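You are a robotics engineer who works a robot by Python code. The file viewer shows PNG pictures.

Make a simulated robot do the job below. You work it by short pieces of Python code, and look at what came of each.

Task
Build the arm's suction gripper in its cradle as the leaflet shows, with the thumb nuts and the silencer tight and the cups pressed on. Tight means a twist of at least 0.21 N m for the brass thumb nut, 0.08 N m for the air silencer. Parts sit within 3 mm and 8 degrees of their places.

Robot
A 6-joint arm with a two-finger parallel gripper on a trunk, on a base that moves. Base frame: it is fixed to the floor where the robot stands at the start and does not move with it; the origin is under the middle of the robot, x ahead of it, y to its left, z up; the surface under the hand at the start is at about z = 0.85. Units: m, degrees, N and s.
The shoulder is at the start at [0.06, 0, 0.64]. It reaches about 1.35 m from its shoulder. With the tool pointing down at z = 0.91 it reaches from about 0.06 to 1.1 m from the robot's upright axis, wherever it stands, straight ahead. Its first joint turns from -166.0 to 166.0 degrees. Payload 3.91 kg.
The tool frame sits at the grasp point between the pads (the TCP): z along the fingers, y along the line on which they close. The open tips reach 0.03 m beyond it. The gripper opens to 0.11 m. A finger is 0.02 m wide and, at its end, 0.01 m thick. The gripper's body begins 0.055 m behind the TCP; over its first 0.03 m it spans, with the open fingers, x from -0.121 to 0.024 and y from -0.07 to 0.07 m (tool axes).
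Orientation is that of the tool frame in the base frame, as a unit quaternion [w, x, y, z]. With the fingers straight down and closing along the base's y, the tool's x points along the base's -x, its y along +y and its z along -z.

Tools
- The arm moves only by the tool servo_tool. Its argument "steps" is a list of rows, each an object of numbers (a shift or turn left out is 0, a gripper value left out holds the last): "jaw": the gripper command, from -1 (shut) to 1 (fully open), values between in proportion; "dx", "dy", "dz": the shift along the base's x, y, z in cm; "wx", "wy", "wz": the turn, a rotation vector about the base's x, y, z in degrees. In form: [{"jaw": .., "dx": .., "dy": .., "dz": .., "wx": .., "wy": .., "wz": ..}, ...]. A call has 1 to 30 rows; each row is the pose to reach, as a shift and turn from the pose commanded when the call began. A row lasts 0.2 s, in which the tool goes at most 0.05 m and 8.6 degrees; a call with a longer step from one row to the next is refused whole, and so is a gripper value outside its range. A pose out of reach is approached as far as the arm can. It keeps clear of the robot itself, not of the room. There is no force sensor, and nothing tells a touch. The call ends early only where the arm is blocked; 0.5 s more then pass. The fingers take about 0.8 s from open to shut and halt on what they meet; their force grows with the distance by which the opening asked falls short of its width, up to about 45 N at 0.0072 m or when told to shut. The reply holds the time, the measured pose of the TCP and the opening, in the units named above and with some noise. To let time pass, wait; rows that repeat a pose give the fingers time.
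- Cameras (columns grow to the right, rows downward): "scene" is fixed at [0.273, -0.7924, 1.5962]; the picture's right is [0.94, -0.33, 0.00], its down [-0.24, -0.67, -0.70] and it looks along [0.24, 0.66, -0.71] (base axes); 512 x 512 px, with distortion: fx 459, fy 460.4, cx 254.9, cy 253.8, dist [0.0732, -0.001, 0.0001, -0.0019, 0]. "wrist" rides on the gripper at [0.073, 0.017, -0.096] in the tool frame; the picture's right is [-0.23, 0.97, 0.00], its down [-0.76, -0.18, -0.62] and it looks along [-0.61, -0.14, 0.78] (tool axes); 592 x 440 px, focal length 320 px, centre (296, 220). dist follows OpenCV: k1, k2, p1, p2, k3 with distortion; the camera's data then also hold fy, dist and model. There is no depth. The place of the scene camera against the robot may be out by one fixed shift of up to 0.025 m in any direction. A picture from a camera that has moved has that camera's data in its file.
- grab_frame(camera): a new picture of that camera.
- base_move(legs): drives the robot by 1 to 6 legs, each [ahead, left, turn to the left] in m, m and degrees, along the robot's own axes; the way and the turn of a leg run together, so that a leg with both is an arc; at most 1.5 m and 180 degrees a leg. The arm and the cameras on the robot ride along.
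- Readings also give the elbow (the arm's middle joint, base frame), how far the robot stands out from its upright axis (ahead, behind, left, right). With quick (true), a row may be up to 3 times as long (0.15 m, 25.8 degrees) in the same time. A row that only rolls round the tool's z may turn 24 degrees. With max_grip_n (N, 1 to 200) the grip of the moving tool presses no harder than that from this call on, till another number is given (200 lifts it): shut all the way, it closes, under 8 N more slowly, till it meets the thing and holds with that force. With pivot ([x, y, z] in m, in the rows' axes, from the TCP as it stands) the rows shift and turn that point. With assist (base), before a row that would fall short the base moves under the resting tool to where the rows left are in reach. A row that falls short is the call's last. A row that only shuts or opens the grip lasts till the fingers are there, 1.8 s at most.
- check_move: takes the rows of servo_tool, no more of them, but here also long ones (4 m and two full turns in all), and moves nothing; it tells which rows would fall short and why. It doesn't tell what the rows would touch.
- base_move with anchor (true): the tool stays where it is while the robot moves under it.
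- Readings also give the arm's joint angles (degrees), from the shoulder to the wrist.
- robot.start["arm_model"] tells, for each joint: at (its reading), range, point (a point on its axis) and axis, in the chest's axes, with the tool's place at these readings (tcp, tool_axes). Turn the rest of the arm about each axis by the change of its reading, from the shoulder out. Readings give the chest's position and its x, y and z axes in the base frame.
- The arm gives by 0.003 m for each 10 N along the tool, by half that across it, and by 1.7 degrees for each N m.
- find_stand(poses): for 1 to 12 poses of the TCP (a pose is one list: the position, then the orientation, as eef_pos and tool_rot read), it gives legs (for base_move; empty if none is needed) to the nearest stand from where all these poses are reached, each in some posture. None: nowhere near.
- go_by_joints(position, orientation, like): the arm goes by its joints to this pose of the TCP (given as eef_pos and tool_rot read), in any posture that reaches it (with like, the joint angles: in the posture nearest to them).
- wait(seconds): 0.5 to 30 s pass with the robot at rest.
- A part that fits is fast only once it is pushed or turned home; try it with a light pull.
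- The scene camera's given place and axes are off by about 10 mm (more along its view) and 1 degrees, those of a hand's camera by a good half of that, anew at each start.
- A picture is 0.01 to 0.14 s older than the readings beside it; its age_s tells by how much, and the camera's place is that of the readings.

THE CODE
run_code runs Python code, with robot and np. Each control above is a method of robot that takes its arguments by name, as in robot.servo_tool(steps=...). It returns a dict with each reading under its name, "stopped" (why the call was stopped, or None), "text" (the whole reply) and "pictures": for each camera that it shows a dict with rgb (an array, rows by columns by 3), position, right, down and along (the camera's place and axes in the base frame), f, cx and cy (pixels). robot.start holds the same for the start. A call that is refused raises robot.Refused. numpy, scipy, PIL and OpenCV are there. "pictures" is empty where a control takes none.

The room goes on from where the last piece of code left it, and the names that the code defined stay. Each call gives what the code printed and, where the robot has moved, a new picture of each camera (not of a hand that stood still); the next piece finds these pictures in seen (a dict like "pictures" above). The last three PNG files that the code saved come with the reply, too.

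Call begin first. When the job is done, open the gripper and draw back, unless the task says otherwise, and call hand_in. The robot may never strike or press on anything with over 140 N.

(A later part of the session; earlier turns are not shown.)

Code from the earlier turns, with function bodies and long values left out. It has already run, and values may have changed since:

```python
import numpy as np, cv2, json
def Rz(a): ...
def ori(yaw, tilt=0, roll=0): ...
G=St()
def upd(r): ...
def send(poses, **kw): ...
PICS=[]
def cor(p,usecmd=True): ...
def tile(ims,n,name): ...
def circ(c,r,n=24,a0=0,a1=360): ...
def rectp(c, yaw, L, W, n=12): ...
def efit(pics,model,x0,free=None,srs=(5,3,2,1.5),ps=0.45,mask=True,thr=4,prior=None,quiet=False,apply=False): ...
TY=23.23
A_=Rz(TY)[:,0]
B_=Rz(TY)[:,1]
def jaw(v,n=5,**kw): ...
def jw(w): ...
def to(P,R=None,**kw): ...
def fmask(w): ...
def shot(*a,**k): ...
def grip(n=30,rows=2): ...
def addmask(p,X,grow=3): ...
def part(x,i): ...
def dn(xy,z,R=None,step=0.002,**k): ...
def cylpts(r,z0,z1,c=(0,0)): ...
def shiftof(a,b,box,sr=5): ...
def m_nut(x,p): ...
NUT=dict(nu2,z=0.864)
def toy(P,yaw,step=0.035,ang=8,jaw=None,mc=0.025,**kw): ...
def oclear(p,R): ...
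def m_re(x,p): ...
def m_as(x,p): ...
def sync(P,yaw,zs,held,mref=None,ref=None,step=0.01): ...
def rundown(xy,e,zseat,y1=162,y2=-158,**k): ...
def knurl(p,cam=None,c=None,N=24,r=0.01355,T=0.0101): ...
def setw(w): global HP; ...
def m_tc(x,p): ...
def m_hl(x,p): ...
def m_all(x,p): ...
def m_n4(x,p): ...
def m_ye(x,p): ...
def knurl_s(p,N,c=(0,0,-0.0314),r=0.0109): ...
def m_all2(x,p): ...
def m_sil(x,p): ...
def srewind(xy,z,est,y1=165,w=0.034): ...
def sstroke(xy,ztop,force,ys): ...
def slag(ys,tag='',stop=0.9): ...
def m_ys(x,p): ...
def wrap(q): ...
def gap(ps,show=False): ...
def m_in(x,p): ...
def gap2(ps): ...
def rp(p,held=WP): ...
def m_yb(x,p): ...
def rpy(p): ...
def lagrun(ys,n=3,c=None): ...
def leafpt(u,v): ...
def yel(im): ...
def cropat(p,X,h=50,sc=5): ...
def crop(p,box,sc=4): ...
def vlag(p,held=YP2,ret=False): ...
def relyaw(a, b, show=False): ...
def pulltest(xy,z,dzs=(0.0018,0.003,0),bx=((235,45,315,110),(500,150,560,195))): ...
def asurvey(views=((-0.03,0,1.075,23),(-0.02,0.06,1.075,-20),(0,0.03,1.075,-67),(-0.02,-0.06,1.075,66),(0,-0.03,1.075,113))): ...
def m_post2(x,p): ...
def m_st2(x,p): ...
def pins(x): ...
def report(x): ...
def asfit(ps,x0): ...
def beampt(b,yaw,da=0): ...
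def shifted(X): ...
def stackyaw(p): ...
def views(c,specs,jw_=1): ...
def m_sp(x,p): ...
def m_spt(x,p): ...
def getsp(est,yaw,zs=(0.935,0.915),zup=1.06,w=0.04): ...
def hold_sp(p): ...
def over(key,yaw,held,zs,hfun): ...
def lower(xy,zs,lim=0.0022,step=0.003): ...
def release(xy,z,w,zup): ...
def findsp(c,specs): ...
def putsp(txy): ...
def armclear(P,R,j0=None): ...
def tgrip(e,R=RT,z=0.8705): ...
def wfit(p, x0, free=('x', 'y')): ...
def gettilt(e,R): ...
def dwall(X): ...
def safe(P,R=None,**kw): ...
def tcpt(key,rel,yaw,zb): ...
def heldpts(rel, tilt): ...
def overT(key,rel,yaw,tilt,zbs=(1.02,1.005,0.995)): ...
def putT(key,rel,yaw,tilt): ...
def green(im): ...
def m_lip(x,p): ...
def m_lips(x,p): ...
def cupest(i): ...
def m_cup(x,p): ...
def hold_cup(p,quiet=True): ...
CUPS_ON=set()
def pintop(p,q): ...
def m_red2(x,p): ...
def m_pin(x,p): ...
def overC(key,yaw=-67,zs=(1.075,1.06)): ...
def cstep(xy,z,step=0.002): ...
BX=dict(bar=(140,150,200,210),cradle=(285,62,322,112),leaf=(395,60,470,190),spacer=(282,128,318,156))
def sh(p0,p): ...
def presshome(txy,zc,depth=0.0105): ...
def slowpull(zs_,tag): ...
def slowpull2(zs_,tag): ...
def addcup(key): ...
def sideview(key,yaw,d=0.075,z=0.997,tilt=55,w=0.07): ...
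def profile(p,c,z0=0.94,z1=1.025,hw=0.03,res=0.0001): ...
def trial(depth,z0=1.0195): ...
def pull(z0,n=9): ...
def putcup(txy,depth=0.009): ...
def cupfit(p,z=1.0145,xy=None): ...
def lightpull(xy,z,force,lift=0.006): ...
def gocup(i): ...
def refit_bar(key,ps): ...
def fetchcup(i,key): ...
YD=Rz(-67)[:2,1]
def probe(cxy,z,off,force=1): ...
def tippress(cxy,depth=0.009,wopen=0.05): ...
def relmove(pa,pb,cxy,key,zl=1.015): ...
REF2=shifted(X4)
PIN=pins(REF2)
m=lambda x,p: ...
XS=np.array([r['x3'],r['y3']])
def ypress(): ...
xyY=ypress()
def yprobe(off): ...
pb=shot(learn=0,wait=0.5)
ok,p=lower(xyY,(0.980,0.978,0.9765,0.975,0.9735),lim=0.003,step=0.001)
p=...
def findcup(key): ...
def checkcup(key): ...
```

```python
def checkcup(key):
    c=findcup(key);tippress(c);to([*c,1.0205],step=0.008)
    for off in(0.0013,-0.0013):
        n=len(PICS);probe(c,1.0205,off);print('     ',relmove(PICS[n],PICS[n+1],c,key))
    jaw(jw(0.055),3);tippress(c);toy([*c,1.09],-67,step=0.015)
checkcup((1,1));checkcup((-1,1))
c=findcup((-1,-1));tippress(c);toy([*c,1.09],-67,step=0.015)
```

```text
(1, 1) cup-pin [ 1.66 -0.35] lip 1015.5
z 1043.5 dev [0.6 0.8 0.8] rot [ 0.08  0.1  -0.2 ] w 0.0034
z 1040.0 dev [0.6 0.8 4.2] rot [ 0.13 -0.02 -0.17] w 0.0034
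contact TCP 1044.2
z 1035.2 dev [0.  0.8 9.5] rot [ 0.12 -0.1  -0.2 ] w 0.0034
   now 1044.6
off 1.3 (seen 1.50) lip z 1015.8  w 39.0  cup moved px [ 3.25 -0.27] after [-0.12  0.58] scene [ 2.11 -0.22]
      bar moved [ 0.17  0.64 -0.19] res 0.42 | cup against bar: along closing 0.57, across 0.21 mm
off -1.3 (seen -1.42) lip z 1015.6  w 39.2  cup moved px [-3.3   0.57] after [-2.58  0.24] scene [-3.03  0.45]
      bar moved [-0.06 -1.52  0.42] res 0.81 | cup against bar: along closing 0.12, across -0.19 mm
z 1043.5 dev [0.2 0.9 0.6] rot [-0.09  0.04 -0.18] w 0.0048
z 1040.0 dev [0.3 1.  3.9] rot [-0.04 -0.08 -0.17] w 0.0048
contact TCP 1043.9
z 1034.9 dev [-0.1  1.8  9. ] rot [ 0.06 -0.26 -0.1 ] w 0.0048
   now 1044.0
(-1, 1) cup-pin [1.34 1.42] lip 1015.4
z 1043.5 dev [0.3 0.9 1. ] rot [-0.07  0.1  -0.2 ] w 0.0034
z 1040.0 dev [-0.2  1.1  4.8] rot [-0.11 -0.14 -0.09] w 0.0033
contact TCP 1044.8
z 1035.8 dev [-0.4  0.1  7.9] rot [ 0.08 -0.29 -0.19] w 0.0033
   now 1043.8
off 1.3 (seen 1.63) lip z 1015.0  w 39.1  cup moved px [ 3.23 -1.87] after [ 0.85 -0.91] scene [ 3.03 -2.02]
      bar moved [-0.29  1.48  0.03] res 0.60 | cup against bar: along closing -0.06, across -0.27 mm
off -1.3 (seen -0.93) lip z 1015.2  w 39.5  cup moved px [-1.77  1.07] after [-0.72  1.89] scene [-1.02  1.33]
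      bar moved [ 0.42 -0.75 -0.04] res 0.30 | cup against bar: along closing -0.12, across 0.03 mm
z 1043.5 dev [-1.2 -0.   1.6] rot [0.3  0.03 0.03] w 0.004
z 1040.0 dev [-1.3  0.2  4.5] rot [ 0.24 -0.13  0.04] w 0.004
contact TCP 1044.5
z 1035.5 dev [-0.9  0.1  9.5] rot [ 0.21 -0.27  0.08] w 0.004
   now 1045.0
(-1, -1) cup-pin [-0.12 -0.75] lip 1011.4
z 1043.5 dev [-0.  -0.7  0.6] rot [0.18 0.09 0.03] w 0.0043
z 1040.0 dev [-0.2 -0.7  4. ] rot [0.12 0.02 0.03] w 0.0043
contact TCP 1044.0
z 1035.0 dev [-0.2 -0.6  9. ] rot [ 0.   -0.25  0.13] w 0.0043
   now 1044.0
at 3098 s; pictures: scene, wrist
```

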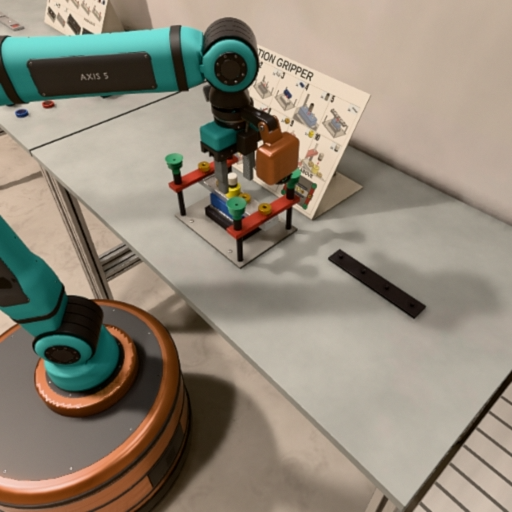

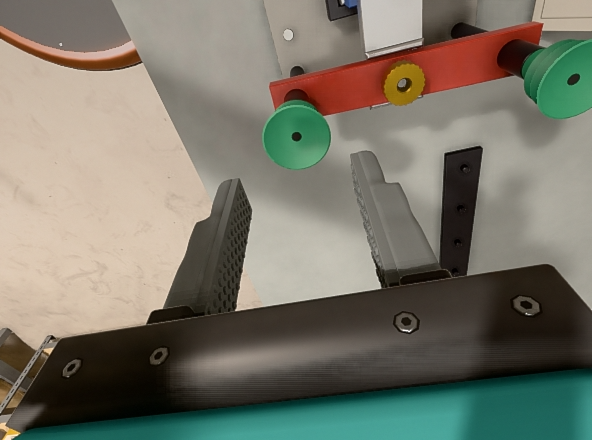

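```python
setw(0.11);toy([*c,1.10],-67)
AS5=asurvey(((0,0.03,1.095,-67),(-0.02,0.06,1.095,-20),(-0.03,0,1.095,23),(-0.02,-0.06,1.095,66),(0,-0.03,1.095,113)))
X5=asfit(AS5,REF2)
```

```text
x1=499.19±0.27  y1=6.01±0.27  yaw1=23.28±0.02  x2=499.01±7.78  y2=5.51±18.43  yaw2=22.86±0.05  x4=458.36±0.27  y4=102.79±0.27  yaw4=-68.02±0.05  x5=539.53±0.27  y5=-89.55±0.27  yaw5=-68.22±0.05 | n [178, 174, 168, 188, 173] mad 0.17 in 0.92
   shifts [[0.0, -0.21, 0.32], [-0.37, 0.51, -0.22], [-0.28, -0.08, 0.07], [0.61, -0.27, 0.21], [0.03, 0.05, -0.3]]
beam centre [-0.36 -0.38] yaw -0.42
 bar 4 [0.76 0.84] yaw -1.30
 bar 5 [-0.71  0.48] yaw -1.50
  pin 1 1 [ 0.74 -0.88] |1.15|
  pin -1 1 [0.78 2.55] |2.67|
  pin 1 -1 [-0.74 -1.51] |1.68|
  pin -1 -1 [-0.69  2.46] |2.55|
at 3112 s; pictures: scene, wrist
```

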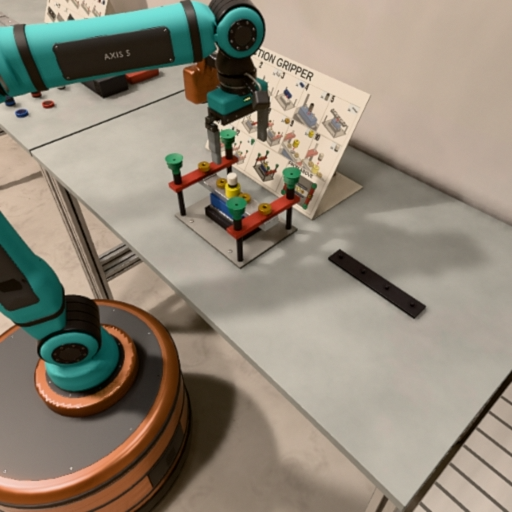

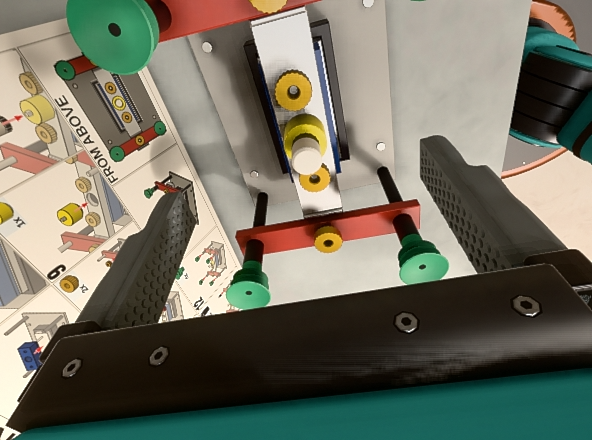

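```python
REF2=shifted(X5);PIN=pins(REF2)
def barpos(p,k,held):
    q=dict(p);addmask(q,held,2)
    r=efit([q],m_st2,REF2,free=['x%d'%k,'y%d'%k,'yaw%d'%k],srs=(4,3,2,1.5),thr=3,ps=2,quiet=True)
    return (np.array([r['x%d'%k]-REF2['x%d'%k],r['y%d'%k]-REF2['y%d'%k]])@Rz(TY)[:2,:2]*1e3).round(2),round(r['yaw%d'%k]-REF2['yaw%d'%k],2)
NH=cylpts(0.0145,-0.031,-0.019)
def nudge(k,yaw,dab,fr=(0.5,0.8,1.1)):
    c=np.array([REF2['x%d'%k],REF2['y%d'%k]]);setw(0.042);assert oclear([*c,0.984],ori(yaw)).min()>12,oclear([*c,0.984],ori(yaw))
    toy([*c,1.095],yaw,jaw=jw(0.042));p=sync(c,yaw,(1.05,1.02),None,mref=m_st2)
    e=efit([p],m_nut,dict(NUT,x=c[0],y=c[1],z=0.9645),free=['x','y'],ps=0,srs=(4,2,1.5),thr=3);c=np.array([e['x'],e['y']])
    p0=dn(c,0.9845,step=0.008);print('grip',grip(14,3));p1=shot(learn=0,wait=0.5);print(barpos(p0,k,NH),barpos(p1,k,NH))
    D=dab[0]*A_[:2]+dab[1]*B_[:2]
    for f in fr:
        p=dn(c+f*D,0.9845,step=0.001);print('    bar moved',barpos(p,k,NH))
    dn(c+0.45*D,0.9845,step=0.001);jaw(jw(0.042),5);p=shot(learn=0);print('released',barpos(p,k,NH));toy([*(c+0.45*D),1.095],yaw,step=0.015)
nudge(4,113,(-0.0017,-0.0011))
nudge(5,-67,(0.0019,-0.0008))
setw(0.11);AS6=asurvey(((0,0.03,1.095,-67),(-0.02,0.06,1.095,-20),(-0.03,0,1.095,23),(-0.02,-0.06,1.095,66),(0,-0.03,1.095,113)))
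X6=asfit(AS6,REF2)
```

```text
vis-cmd [-1.06  0.11 -0.46] dev [-0.3  0.4 -0.7]
  vis-cmd [-1.08  0.19 -0.69] dev [-1.3  0.3 -0.9]
off [-1.3824  1.8458  0.2571]
x=458.04±0.05  y=102.21±0.04 | n [80] mad 0.20 in 0.96
z 984.5 dev [1.2 0.7 0.5] rot [ 0.04  0.08 -0.  ] w 0.0416
grip 0.0269
(array([0.  , 0.16]), np.float64(0.08)) (array([ 0.47, -0.03]), np.float64(-0.21))
z 984.5 dev [1.1 1.2 1.1] rot [ 0.13  0.32 -0.03] w 0.0269
    bar moved (array([ 0.49, -0.04]), np.float64(-0.14))
z 984.5 dev [0.9 1.4 1.1] rot [0.18 0.27 0.12] w 0.0269
    bar moved (array([ 0.02, -0.1 ]), np.float64(0.03))
z 984.5 dev [1.1 2.3 0.7] rot [0.15 0.25 0.18] w 0.0269
    bar moved (array([0.47, 0.21]), np.float64(0.1))
z 984.5 dev [0.5 1.2 0.6] rot [0.11 0.25 0.17] w 0.0269
released (array([ 0.01, -0.04]), np.float64(0.05))
  vis-cmd [ 0.14 -0.94  0.01] dev [ 0.9 -0.6  0.7]
  vis-cmd [ 0.62 -0.85 -0.09] dev [ 0.3 -0.5  0.8]
off [-1.0808  1.13    0.2359]
x=537.97±0.05  y=-89.26±0.04 | n [79] mad 0.24 in 0.90
z 984.5 dev [-0.5  0.9  0.5] rot [-0.08  0.12 -0.1 ] w 0.042
grip 0.0268
(array([ 0.02, -0.76]), np.float64(0.1)) (array([-0.06, -0.13]), np.float64(0.08))
z 984.5 dev [-0.8  1.5  0.7] rot [0.05 0.07 0.02] w 0.0268
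    bar moved (array([-0.03, -0.17]), np.float64(0.11))
z 984.5 dev [-0.8  0.8  0.5] rot [0.03 0.09 0.12] w 0.0268
    bar moved (array([ 0.14, -0.24]), np.float64(0.24))
z 984.5 dev [-1.2 -0.   0.7] rot [0.03 0.23 0.08] w 0.0268
    bar moved (array([ 0.72, -0.4 ]), np.float64(0.38))
z 984.5 dev [ 0.1 -0.   0.7] rot [0.03 0.12 0.07] w 0.0268
released (array([ 0.8 , -0.41]), np.float64(0.45))
x1=498.80±0.27  y1=6.28±0.27  yaw1=23.22±0.02  x2=498.94±7.84  y2=5.68±18.40  yaw2=23.07±0.05  x4=458.09±0.27  y4=102.51±0.27  yaw4=-67.82±0.05  x5=539.93±0.27  y5=-89.52±0.27  yaw5=-68.00±0.05 | n [180, 172, 164, 190, 170] mad 0.17 in 0.92
   shifts [[0.69, 0.37, 0.45], [-0.06, 0.88, 0.39], [-0.26, -0.16, -0.04], [-0.35, -0.39, 0.5], [-0.03, -0.7, -0.48]]
beam centre [-0.11 -0.61] yaw -0.15
 bar 4 [0.53 0.29] yaw -1.05
 bar 5 [ 0.02 -0.06] yaw -1.22
  pin 1 1 [ 0.52 -1.09] |1.20|
  pin -1 1 [0.54 1.67] |1.75|
  pin 1 -1 [ 0.   -1.67] |1.67|
  pin -1 -1 [0.04 1.55] |1.55|
at 3167 s; pictures: scene, wrist
```

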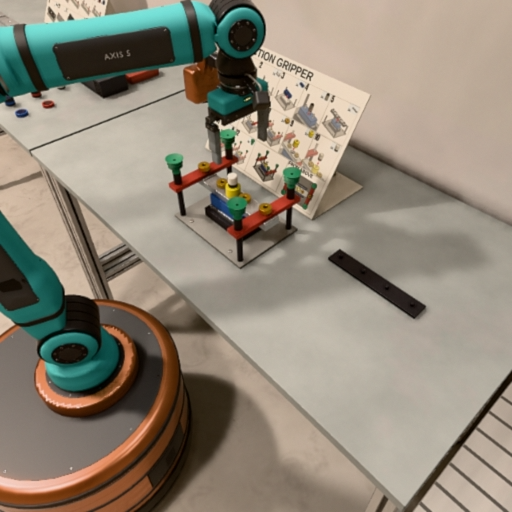

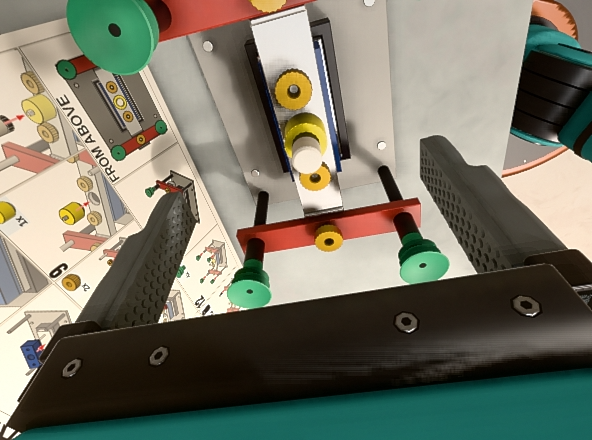

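```python
REF2=shifted(X6);PIN=pins(REF2);key=(1,1)
toy([*PIN[key],1.095],-67,ang=8)
c=findcup(key);to([*c,1.0205],step=0.008)
for off in(0.0012,-0.0012,0.0012,-0.0012):
    n=len(PICS);probe(c,1.0205,off);print('     ',relmove(PICS[n],PICS[n+1],c,key));print('      after',relmove(PICS[n],PICS[n+2],c,key))
```

```text
(1, 1) cup-pin [ 0.25 -0.08] lip 1015.8
off 1.2 (seen 1.26) lip z 1015.9  w 39.2  cup moved px [ 3.06 -1.13] after [ 1.71 -0.57] scene [ 2.96 -0.68]
      bar moved [-0.09  1.16 -0.38] res 0.74 | cup against bar: along closing 0.01, across 0.12 mm
      after bar moved [-0.23  0.85 -0.29] res 0.65 | cup against bar: along closing -0.21, across 0.28 mm
off -1.2 (seen -1.51) lip z 1016.0  w 39.6  cup moved px [-3.19  0.09] after [-0.27  0.75] scene [-2.77  0.03]
      bar moved [-0.2  -0.6   0.37] res 0.80 | cup against bar: along closing -0.69, across -0.28 mm
      after bar moved [0.24 0.26 0.28] res 0.62 | cup against bar: along closing -0.40, across -0.13 mm
off 1.2 (seen 1.18) lip z 1015.7  w 40.0  cup moved px [ 2.32 -2.2 ] after [ 2.71 -2.48] scene [ 1.39 -1.24]
      bar moved [-0.45  0.19 -0.52] res 1.13 | cup against bar: along closing 0.82, across -0.01 mm
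      after bar moved [-0.57  0.45 -0.49] res 0.94 | cup against bar: along closing 0.82, across -0.09 mm
off -1.2 (seen -2.08) lip z 1015.3  w 39.1  cup moved px [-4.37  1.02] after [-1.03  1.24] scene [-3.21  1.03]
      bar moved [ 0.04 -1.01  0.38] res 0.81 | cup against bar: along closing -0.84, across -0.15 mm
      after bar moved [0.57 0.01 0.2 ] res 0.40 | cup against bar: along closing -0.52, across -0.21 mm
at 3215 s; pictures: scene, wrist
```

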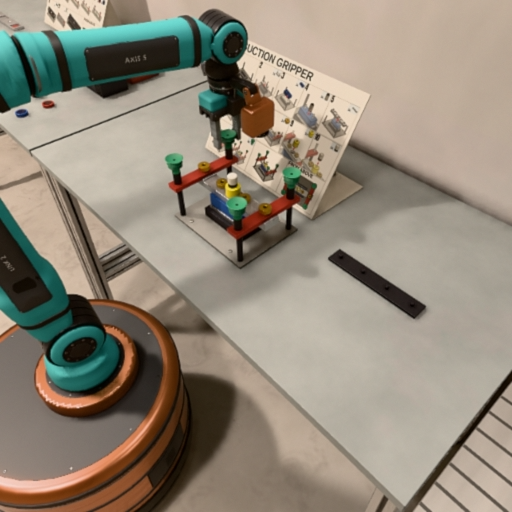

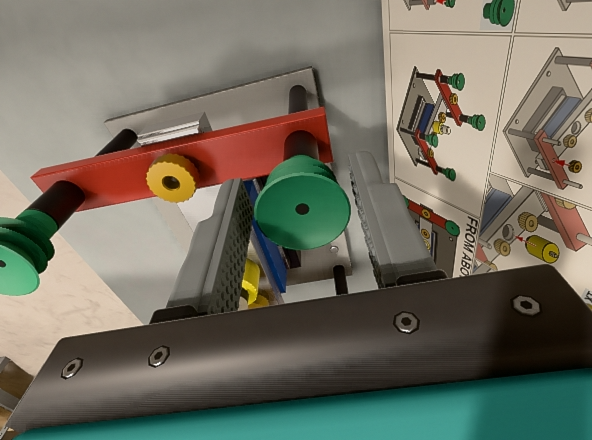

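```python
def cupvsbar(p,key):
    k=4 if key[1]>0 else 5;q=dict(p);q['mask']=fmask(p['w']);addmask(q,np.vstack([cylpts(0.024,-0.03,0.0),cylpts(0.013,-0.075,-0.03)]),2)
    b=part(REF2,k);mb=lambda x,pp: rectp(np.array([x['x'],x['y'],b['z']-0.0004]),x['yaw'],b['L'],b['W'],40)
    r=efit([q],mb,dict(x=b['x'],y=b['y'],yaw=b['yaw']),ps=0,srs=(5,3,1.5),thr=3,quiet=True)
    pin=(np.array([r['x'],r['y'],0])+Rz(r['yaw'])@[0,key[0]*b['S'],0])[:2]
    q=dict(p);q['mask']=fmask(p['w'])
    ml=lambda x,pp:[circ([x['x'],x['y'],1.0153],0.01994,60),circ([x['x'],x['y'],1.0112],0.00285,24)]
    e=efit([q],ml,dict(x=pin[0],y=pin[1]),ps=0,srs=(6,3,1.5),thr=3,quiet=True)
    return ((np.array([e['x'],e['y']])-pin)@Rz(-67)[:2,:2]*1e3)
for i in range(1150,len(PICS)):
    p=PICS[i]
    if p['rgb'].shape[1]==592 and abs(p['cp'][2]+p.get('off',G.off)[2]-1.0205)<0.001 and 0.038<p['w']<0.043 and PICS[i-1]['w']>0.045:
        key=min(PIN,key=lambda k:np.linalg.norm(PIN[k]-p['cp'][:2]));r=[cupvsbar(cor(PICS[j]),key) for j in(i-1,i,i+1)]
        print(i,key,'w %.1f'%(p['w']*1e3),'along closing: before %.2f gripped %.2f after %.2f'%tuple(a[1] for a in r),'| across %.2f %.2f %.2f'%tuple(a[0] for a in r))
```

```text
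1160 (-1, -1) w 39.3 along closing: before 0.35 gripped 0.91 after 0.26 | across -0.13 -0.23 -0.04
1163 (-1, -1) w 38.9 along closing: before 0.28 gripped 0.25 after 0.22 | across -0.12 -0.29 -0.19
1170 (-1, -1) w 39.4 along closing: before 0.20 gripped 0.33 after 0.16 | across -0.10 -0.17 -0.23
1173 (-1, -1) w 39.3 along closing: before 0.21 gripped 0.25 after 0.29 | across -0.13 -0.30 -0.28
1176 (-1, -1) w 39.6 along closing: before 0.31 gripped 0.24 after 0.22 | across -0.18 -0.38 -0.21
1314 (1, -1) w 39.3 along closing: before -0.09 gripped -0.01 after -0.16 | across 0.17 0.21 0.01
1317 (1, -1) w 39.1 along closing: before -0.18 gripped -0.17 after -0.10 | across 0.10 -0.07 -0.00
1330 (1, 1) w 39.0 along closing: before 0.45 gripped 1.19 after 0.50 | across 0.15 0.10 0.10
1333 (1, 1) w 39.2 along closing: before -0.09 gripped -0.18 after -0.13 | across 0.11 0.06 0.13
1346 (-1, 1) w 39.1 along closing: before 0.26 gripped 0.41 after 0.31 | across -0.11 -0.44 -0.14
1349 (-1, 1) w 39.5 along closing: before 0.26 gripped 0.20 after 0.27 | across -1.18 -0.99 -0.50
1392 (1, 1) w 39.2 along closing: before -0.26 gripped 0.07 after -0.07 | across 0.02 -0.13 0.03
1395 (1, 1) w 39.6 along closing: before 1.06 gripped -0.27 after -0.16 | across 0.17 0.18 0.09
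1398 (1, 1) w 40.0 along closing: before 0.44 gripped -0.06 after -0.13 | across 0.13 0.10 0.14
1401 (1, 1) w 39.1 along closing: before -0.13 gripped -0.42 after -0.10 | across -0.05 0.03 0.04
at 3215 s; pictures: none, as the robot has not moved
```

```python
def lp(c,force=1,lift=0.005,z=1.0195):
    to([*c,z+0.003],step=0.002);to([*c,z],step=0.002);pa=shot(learn=0,wait=0.5);ca=cupfit(pa,xy=c);d=(ca[:2]-pa['P'][:2])@YD
    if abs(d)>0.0005:
        c=c+d*YD;to([*c,z+0.003],step=0.002);to([*c,z],step=0.002);pa=shot(learn=0,wait=0.5);ca=cupfit(pa,xy=c);d=(ca[:2]-pa['P'][:2])@YD
    G.jaw=-1;send([(G.p,G.R,-1)]*2,max_grip_n=force);upd(robot.wait(seconds=3));pb=shot(learn=0,wait=0.5)
    out=[]
    for dz in(0.0025,lift):
        to([*c,z+dz],step=0.0006);pc=shot(learn=0,wait=0.6);out.append((round(pc['w']*1e3,1),float(shiftof(pb,pc,(280,195,316,230),12)[1]),float(shiftof(pb,pc,BX['spacer'],8)[1])))
    stayed=out[-1][1]<-4
    print('force',force,'off %.2f w %.1f'%(d*1e3,pb['w']*1e3),'(w, cup px, spacer px)',np.round(out,2).tolist(),'STAYED' if stayed else 'LIFTED');return stayed,c
st,c1=lp(c)
```

```text
force 1 off -0.47 w 38.9 (w, cup px, spacer px) [[38.8, -0.2, -0.27], [39.2, -2.92, -2.1]] LIFTED
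at 3228 s; pictures: scene, wrist
```

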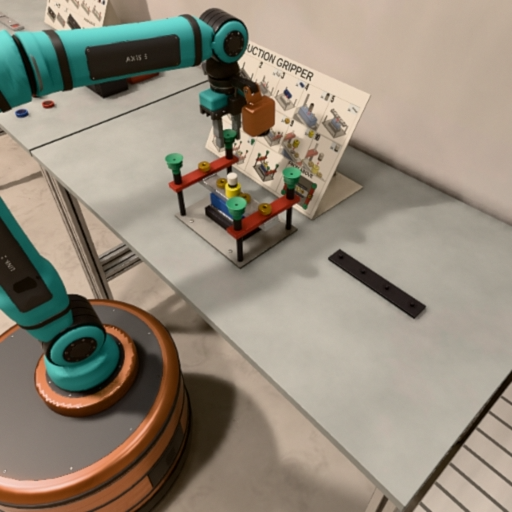

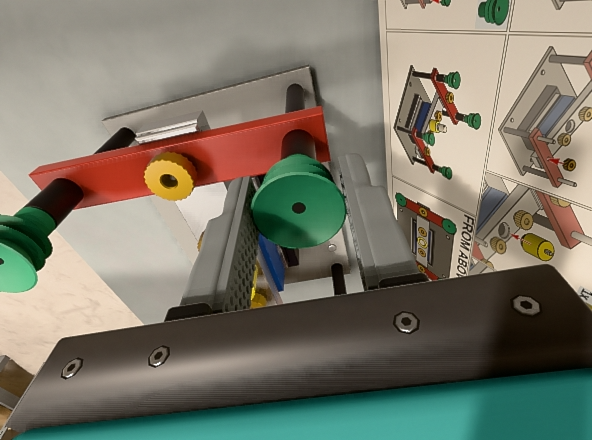

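```python
pb=PICS[-3];pr=PICS[-1]
for dz in(0.0075,0.010):
    to([*c1,1.0195+dz],step=0.0006);pc=shot(learn=0,wait=0.6);print(pc['w'],(pc['dev']*1e3).round(1),'since last: cup',shiftof(pr,pc,(280,190,316,225),12)[:2],'spacer',shiftof(pr,pc,BX['spacer'],8)[:2]);pr=pc
print('lip z',cupfit(pc,xy=c1)[2]);tile([crop(q,(235,110,365,260),4) for q in(pb,pc)],2,'a.png')
```

```text
0.0392 [-0.7  0.8 -2.5] since last: cup (np.float32(-0.11), np.float32(-3.76)) spacer (np.float32(-0.21), np.float32(-1.96))
0.0391 [-0.5  0.3 -2.5] since last: cup (np.float32(-0.19), np.float32(-3.66)) spacer (np.float32(-0.07), np.float32(-2.62))
lip z 1.016784921001569
at 3231 s; pictures: scene, wrist, a.png
```

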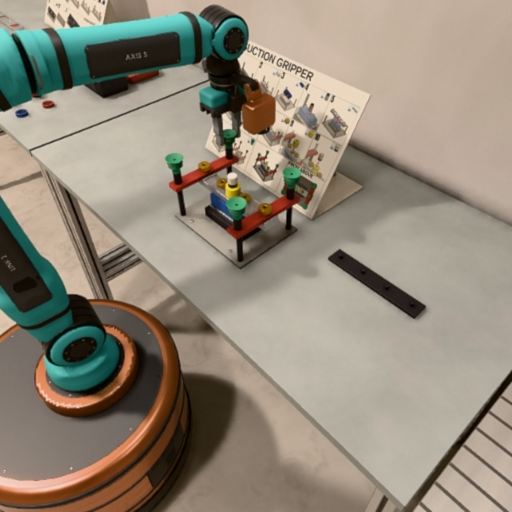

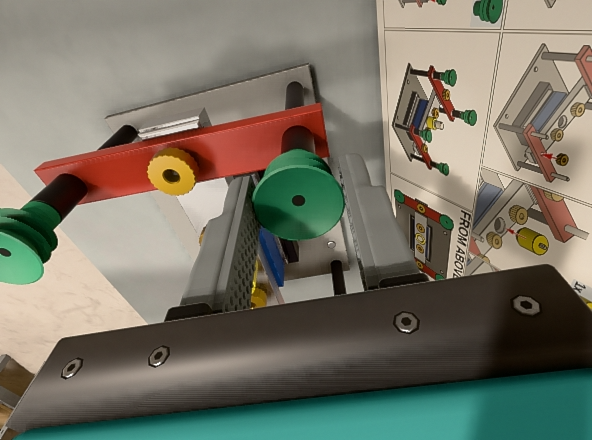

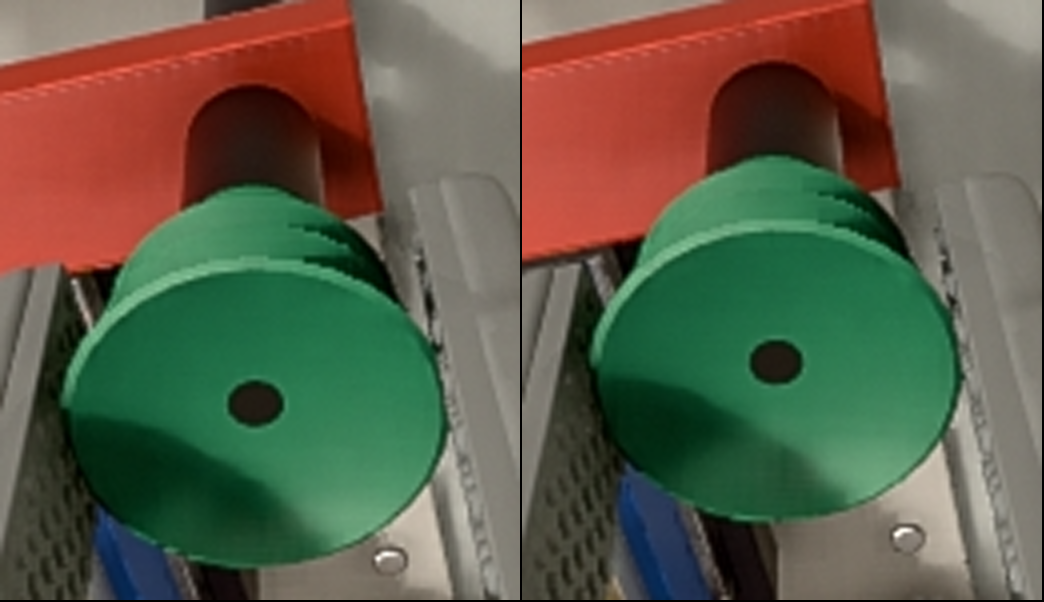

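```python
jaw(jw(0.055),4,max_grip_n=15);toy([*c1,1.09],-67,step=0.015)
def lp(c,force=1,z=1.0185):
    to([*c,z+0.003],step=0.006);to([*c,z],step=0.002);pa=shot(learn=0,wait=0.5);ca=cupfit(pa,xy=c);d=(ca[:2]-pa['P'][:2])@YD
    if abs(d)>0.0004:
        c=c+d*YD;to([*c,z+0.003],step=0.002);to([*c,z],step=0.002);pa=shot(learn=0,wait=0.5);ca=cupfit(pa,xy=c);d=(ca[:2]-pa['P'][:2])@YD
    G.jaw=-1;send([(G.p,G.R,-1)]*2,max_grip_n=force);upd(robot.wait(seconds=3));pb=shot(learn=0,wait=0.5)
    out=[]
    for dz in(0.003,0.0055,0.007):
        to([*c,z+dz],step=0.0006);pc=shot(learn=0,wait=0.6);out.append((round(pc['w']*1e3,1),pc['dev'][2]*1e3,float(shiftof(pb,pc,(280,195,316,230),12)[1]),float(shiftof(pb,pc,BX['spacer'],8)[1])))
        if out[-1][3]<-2.5: break
    stayed=out[-1][2]<1.2*out[-1][3]
    print('force',force,'off %.2f w %.1f'%(d*1e3,pb['w']*1e3),'(w, dev z, cup px, spacer px)',np.round(out,2).tolist(),'STAYED' if stayed else 'LIFTED');return stayed,c,(pb,pc)
RES_={}
for key in((-1,1),(-1,-1),(1,-1)):
    c=findcup(key);st,c2,pp=lp(c);RES_[key]=(st,pp)
    if not st: to([*c2,1.0185],step=0.001)
    jaw(jw(0.055),4,max_grip_n=15);toy([*c2,1.09],-67,step=0.015)
tile([crop(q,(235,110,365,260),3) for k in RES_ for q in RES_[k][1]],4,'a.png')
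```

```text
(-1, 1) cup-pin [1.19 2.18] lip 1015.4
force 1 off 0.27 w 38.9 (w, dev z, cup px, spacer px) [[38.9, -2.23, -0.06, -0.0], [38.9, -0.14, -0.27, -3.17]] LIFTED
(-1, -1) cup-pin [ 0.43 -0.72] lip 1011.6
force 1 off -0.13 w 39.5 (w, dev z, cup px, spacer px) [[39.5, -3.17, -0.01, -0.07], [39.5, -0.82, -0.63, -1.04], [39.5, -1.02, -0.63, -1.0]] LIFTED
(1, -1) cup-pin [-1.36  0.55] lip 1015.5
force 1 off 0.11 w 39.6 (w, dev z, cup px, spacer px) [[39.5, -1.38, -1.94, -0.98], [39.5, -1.99, -5.68, -2.75]] STAYED
at 3300 s; pictures: scene, wrist, a.png
```

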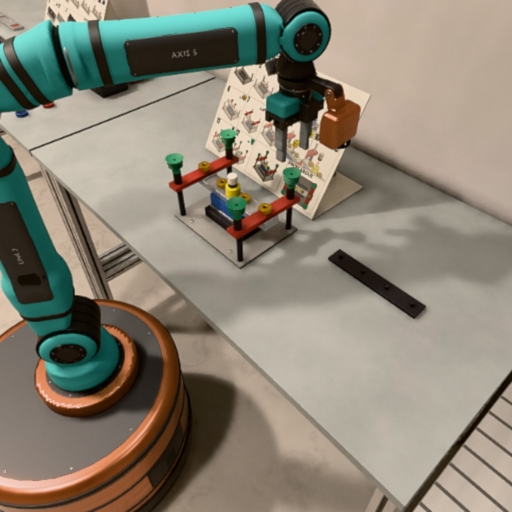

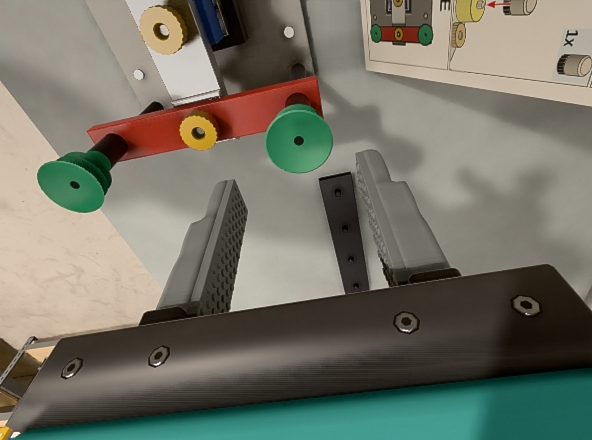

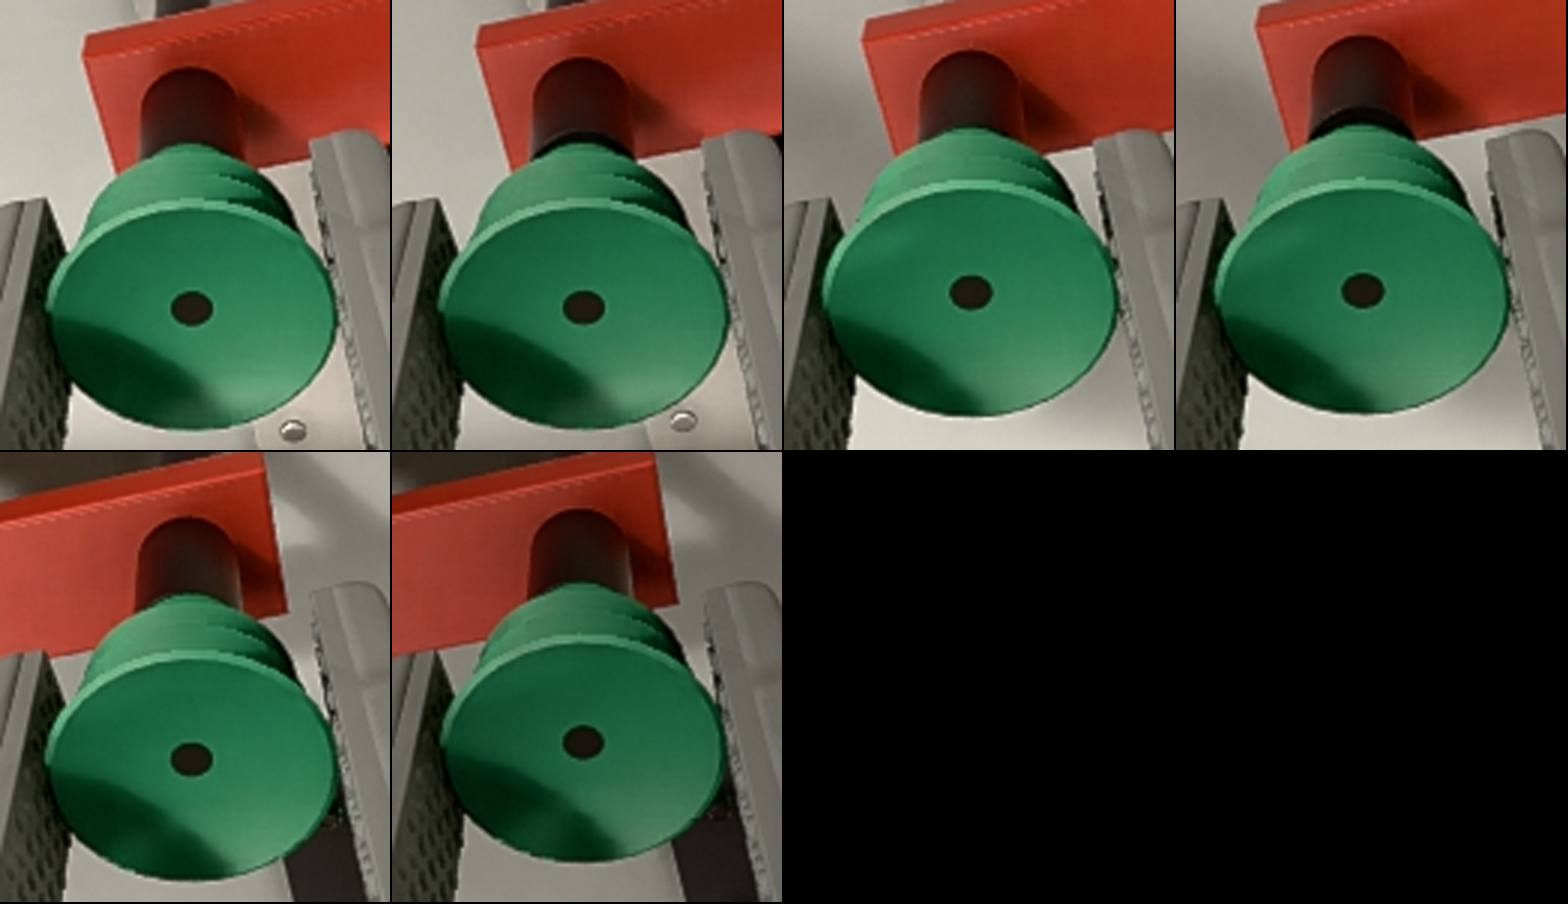

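```python
key=(-1,1);c=findcup(key)
def lp2(c,tag,force=1,z=1.0185):
    to([*c,z+0.003],step=0.006);to([*c,z],step=0.002);pa=shot(learn=0,wait=0.5);ca=cupfit(pa,xy=c);d=(ca[:2]-pa['P'][:2])
    if np.abs(d).max()>0.0004:
        c=c+0.8*d;to([*c,z+0.003],step=0.002);to([*c,z],step=0.002);pa=shot(learn=0,wait=0.5);ca=cupfit(pa,xy=c);d=(ca[:2]-pa['P'][:2])
    G.jaw=-1;send([(G.p,G.R,-1)]*2,max_grip_n=force);upd(robot.wait(seconds=3));pb=shot(learn=0,wait=0.5);out=[]
    for dz in np.arange(0.001,0.0081,0.001):
        to([*c,z+dz],step=0.0005);pc=shot(learn=0,wait=0.5);out.append((dz*1e3,float(shiftof(pb,pc,(280,195,316,230),12)[1]),float(shiftof(pb,pc,(180,120,335,160) if False else BX['spacer'],8)[1])))
        if out[-1][2]<-2.5: break
    stayed=out[-1][1]<1.2*out[-1][2]
    print(tag,'off',(d@Rz(-67)[:2,:2]*1e3).round(1),'w %.1f'%(pb['w']*1e3),' '.join('%d:%.2f/%.2f'%o for o in out),'STAYED' if stayed else 'LIFTED');return stayed,c,z+dz
def unseat(c,stayed,zl):
    if stayed:
        jaw(jw(0.048),4,max_grip_n=15);to([*c,1.0185],step=0.002);grip(15,3);to([*c,1.0245],step=0.001)
    to([*c,1.0203],step=0.001);jaw(jw(0.05),4,max_grip_n=10);upd(robot.wait(seconds=1))
for k in range(3):
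    st,c,zl=lp2(c,'unpressed');unseat(c,st,zl)
    tippress(c);st,c,zl=lp2(c,'pressed  ');unseat(c,st,zl)
```

```text
(-1, 1) cup-pin [1.31 2.16] lip 1014.7
unpressed off [-0.1 -0.8] w 38.8 1:0.01/-0.04 2:-0.05/-0.26 3:-0.29/-0.38 4:-0.40/-2.08 5:-0.43/-2.96 LIFTED
z 1043.5 dev [ 0.3 -0.4  0.8] rot [-0.02  0.06  0.01] w 0.0035
z 1040.0 dev [-0.6  0.2  3.7] rot [ 0.02 -0.11  0.  ] w 0.0035
contact TCP 1043.7
z 1034.7 dev [-0.8  0.1  9.2] rot [ 0.01 -0.23 -0.09] w 0.0035
   now 1043.9
pressed   off [-0.7 -0.6] w 39.2 1:0.00/-0.07 2:-0.01/-0.09 3:-0.25/-0.35 4:-1.17/-0.72 5:-4.92/-2.78 STAYED
unpressed off [ 0.2 -0.3] w 38.6 1:0.00/-0.00 2:-0.06/-0.10 3:-0.14/-0.08 4:-0.19/-0.22 5:-0.26/-2.17 6:-0.26/-2.52 LIFTED
z 1043.5 dev [-0.1  0.7  0.6] rot [ 0.14  0.04 -0.09] w 0.0032
z 1040.0 dev [-0.2  0.5  4. ] rot [ 0.18  0.03 -0.07] w 0.0032
contact TCP 1044.0
z 1035.0 dev [-0.2  0.3  8.8] rot [ 0.05 -0.12  0.01] w 0.0031
   now 1043.8
pressed   off [-0.   0.5] w 39.2 1:-0.01/-0.10 2:-0.03/-0.23 3:-0.06/-0.14 4:-0.15/-2.28 5:-0.15/-3.83 LIFTED
unpressed off [0.5 0.1] w 39.4 1:0.02/-0.04 2:0.01/-0.06 3:-0.02/-0.07 4:-0.10/-2.06 5:-0.09/-3.17 LIFTED
z 1043.5 dev [0.  0.  0.6] rot [ 0.    0.06 -0.01] w 0.0032
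z 1040.0 dev [-0.3  0.2  4.5] rot [-0.04 -0.05  0.  ] w 0.0029
contact TCP 1044.5
z 1035.5 dev [-0.2  0.   8.7] rot [ 0.12 -0.3   0.03] w 0.0029
   now 1044.2
pressed   off [ 0.  -0.1] w 39.4 1:0.01/-0.04 2:0.01/-0.04 3:-0.09/-1.86 4:-0.10/-2.86 LIFTED
at 3462 s; pictures: scene, wrist
```

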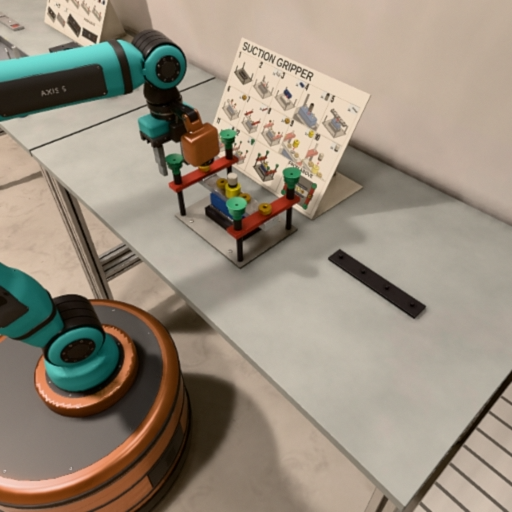

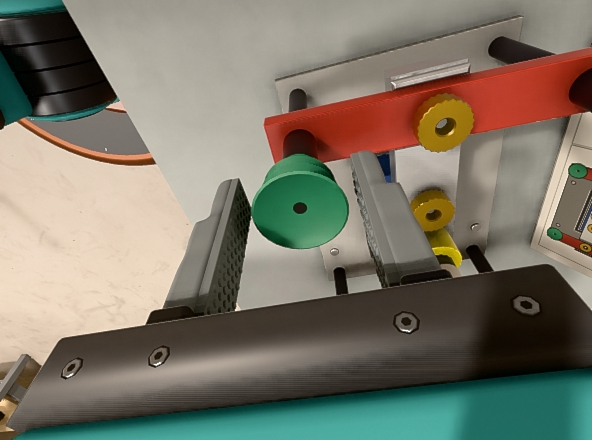

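```python
tippress(c,depth=0.0195);st,c,zl=lp2(c,'pressed 65 N',force=3);unseat(c,st,zl)
tippress(c,depth=0.0195);st,c,zl=lp2(c,'pressed 65 N',force=3)
if not st: to([*c,1.018],step=0.001)
jaw(jw(0.05),4,max_grip_n=10)
# arm baseline at this pose, jaws open
for k in range(2):
    to([*c,1.0215],step=0.002);to([*c,1.0185],step=0.002);upd(robot.wait(seconds=3));pb=shot(learn=0,wait=0.5);out=[]
    for dz in np.arange(0.001,0.0051,0.001):
        to([*c,1.0185+dz],step=0.0005);pc=shot(learn=0,wait=0.5);out.append('%d:%.2f'%(dz*1e3,shiftof(pb,pc,BX['spacer'],8)[1]))
    print('open jaws',' '.join(out))
```

```text
z 1043.5 dev [-0.3 -1.1  0.2] rot [-0.14  0.2  -0.07] w 0.0045
z 1040.0 dev [-0.9 -1.3  4.1] rot [-0.03 -0.12 -0.1 ] w 0.0045
contact TCP 1044.1
z 1024.6 dev [-0.7 -0.8 19.1] rot [ 0.05 -0.35 -0.08] w 0.0045
   now 1043.7
pressed 65 N off [-0.  -0.2] w 39.1 1:0.01/-0.09 2:0.01/-0.09 3:0.00/-0.11 4:-0.01/-2.13 5:-0.00/-3.06 LIFTED
z 1043.5 dev [-0.1 -1.   0.9] rot [-0.1   0.16 -0.07] w 0.0036
z 1040.0 dev [-0.7 -1.   4.2] rot [-0.18 -0.06 -0.07] w 0.0036
contact TCP 1044.2
z 1024.7 dev [-1.8 -1.1 19.9] rot [ 0.04 -0.55 -0.12] w 0.0036
   now 1044.6
pressed 65 N off [-0.4 -0.1] w 38.9 1:0.02/-0.06 2:-0.03/0.06 3:-0.10/-2.01 4:-0.05/-2.05 5:-0.03/-2.25 6:-0.01/-2.74 LIFTED
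open jaws 1:-1.20 2:-1.43 3:-2.30 4:-2.46 5:-4.34
open jaws 1:-0.12 2:-0.32 3:-0.67 4:-2.91 5:-3.06
at 3552 s; pictures: scene, wrist
```

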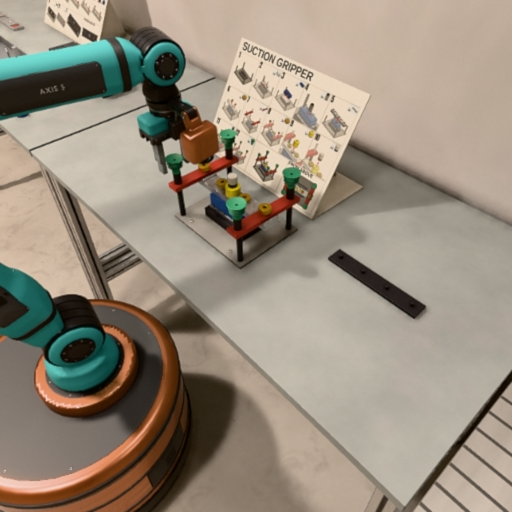

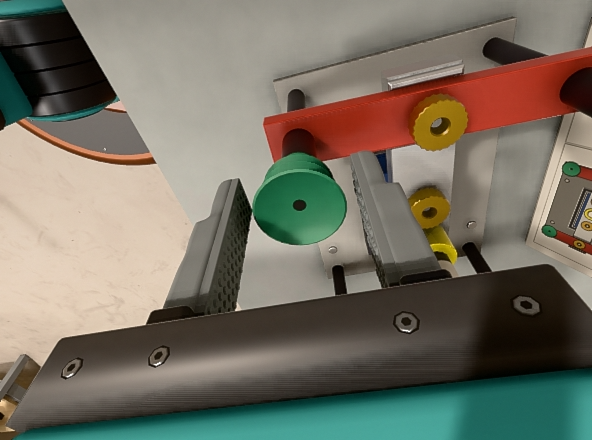

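```python
def reseat(key,c):
    to([*c,1.0235],step=0.004);to([*c,1.0205],step=0.002);pa=shot(learn=0,wait=0.5);ca=cupfit(pa,xy=c);d=ca[:2]-pa['P'][:2];print('off',(d*1e3).round(1));assert np.abs(d).max()<0.003
    c=c+0.8*d;to([*c,1.0235],step=0.002);to([*c,1.0205],step=0.002);print('grip',grip(15,3))
    to([*c,1.036],step=0.0012);p=shot(learn=0);hold_cup(p,False)
    to([*c,1.06],step=0.008);toy([*c,1.075],-67);CUPS_ON.discard(key)
    txy,b,ps=overC(key);X=refit_bar(key,ps);txy=txy+0.0006*np.array([0.39,-0.92])+0.4*(pins(X)[key]-PIN[key])
    p,zc=putcup(txy);CUPS_ON.add(key);c=cupfit(p);print('cup-pin',((c[:2]-PIN[key])*1e3).round(2),c[2]);tippress(c[:2]);toy([*c[:2],1.09],-67,step=0.015)
reseat((-1,1),c)
```

```text
off [-0.2 -0.4]
grip 0.0385
rx=0.82±0.41  ry=0.21±0.26  x=0.17±0.14  y=-0.02±0.07  z=-5.84±0.21 | n [48] mad 0.16 in 0.98
  vis-cmd [-0.69 -0.42 -0.5 ] dev [-0.5  0.3 -1.2] pin local [ 0.16 -0.32]
  vis-cmd [-0.85 -0.64 -0.37] dev [-0.2  0.2 -0. ] pin local [0.01 0.25]
off [-1.7   1.84  0.14]
neck bottom [  0.13   0.4  -40.94] [(np.float64(0.7), np.float64(0.1)), (np.float64(0.7), np.float64(0.2))]
x4=458.14±0.07  y4=102.57±0.08  yaw4=-68.21±0.05 | n [168, 142] mad 0.22 in 0.87
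   shifts [[-0.29, -0.19, -0.03], [-0.45, -0.49, -0.31]]
pin moved by [0.18 0.98]
z 1030.0 dev [0.7 0.9 0.4]  neck bottom z 989.6  in hand x 0.16 z -5.83 rx 0.9 ry 0.2 w 38.5
z 1028.5 dev [0.  1.2 0.9]  neck bottom z 988.5  in hand x 0.20 z -5.88 rx 0.9 ry 0.1 w 38.5
z 1027.0 dev [0.9 0.  1.1]  neck bottom z 987.2  in hand x 0.24 z -5.96 rx 1.0 ry 0.3 w 38.5
z 1025.5 dev [ 0.2  1.4 -0.2]  neck bottom z 984.4  in hand x 0.23 z -5.93 rx 0.9 ry 2.2 w 38.5
z 1024.0 dev [-0.4  0.7  0. ]  neck bottom z 983.1  in hand x 0.24 z -5.93 rx 0.9 ry 2.2 w 38.5
z 1022.5 dev [ 0.5  1.1 -0.3]  neck bottom z 981.3  in hand x 0.24 z -5.92 rx 0.9 ry 2.1 w 38.5
z 1021.0 dev [ 0.8  0.3 -0.2]  neck bottom z 979.9  in hand x 0.21 z -5.91 rx 0.8 ry 1.9 w 38.5
z 1019.5 dev [0.8 0.7 0.7]  neck bottom z 979.3  in hand x 0.20 z -5.90 rx 1.0 ry 1.8 w 38.5
z 1018.0 dev [0.8 1.  2.3]  neck bottom z 979.5  in hand x 0.14 z -5.80 rx 1.0 ry 0.8 w 38.5
z 1016.5 dev [0.6 0.9 3.8]  neck bottom z 979.5  in hand x 0.17 z -5.84 rx 0.9 ry 0.7 w 38.5
z 1014.3 dev [0.7 0.7 6. ]  neck bottom z 979.5  in hand x 0.17 z -5.82 rx 0.9 ry 0.7 w 38.2
z 1011.3 dev [0.6 0.7 9. ]  neck bottom z 979.5  in hand x 0.15 z -5.80 rx 0.9 ry 0.7 w 38.2
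cup-pin [-0.03  0.88] 1.0149565450387061
z 1043.5 dev [ 1.2 -0.7  1.8] rot [0.01 0.09 0.17] w 0.0035
z 1040.0 dev [ 1.  -0.6  5.1] rot [-0.01 -0.05  0.16] w 0.0035
contact TCP 1045.1
z 1036.1 dev [ 0.6 -0.1  8.5] rot [ 0.04 -0.19  0.04] w 0.0035
   now 1044.7
at 3600 s; pictures: scene, wrist, a.png
```

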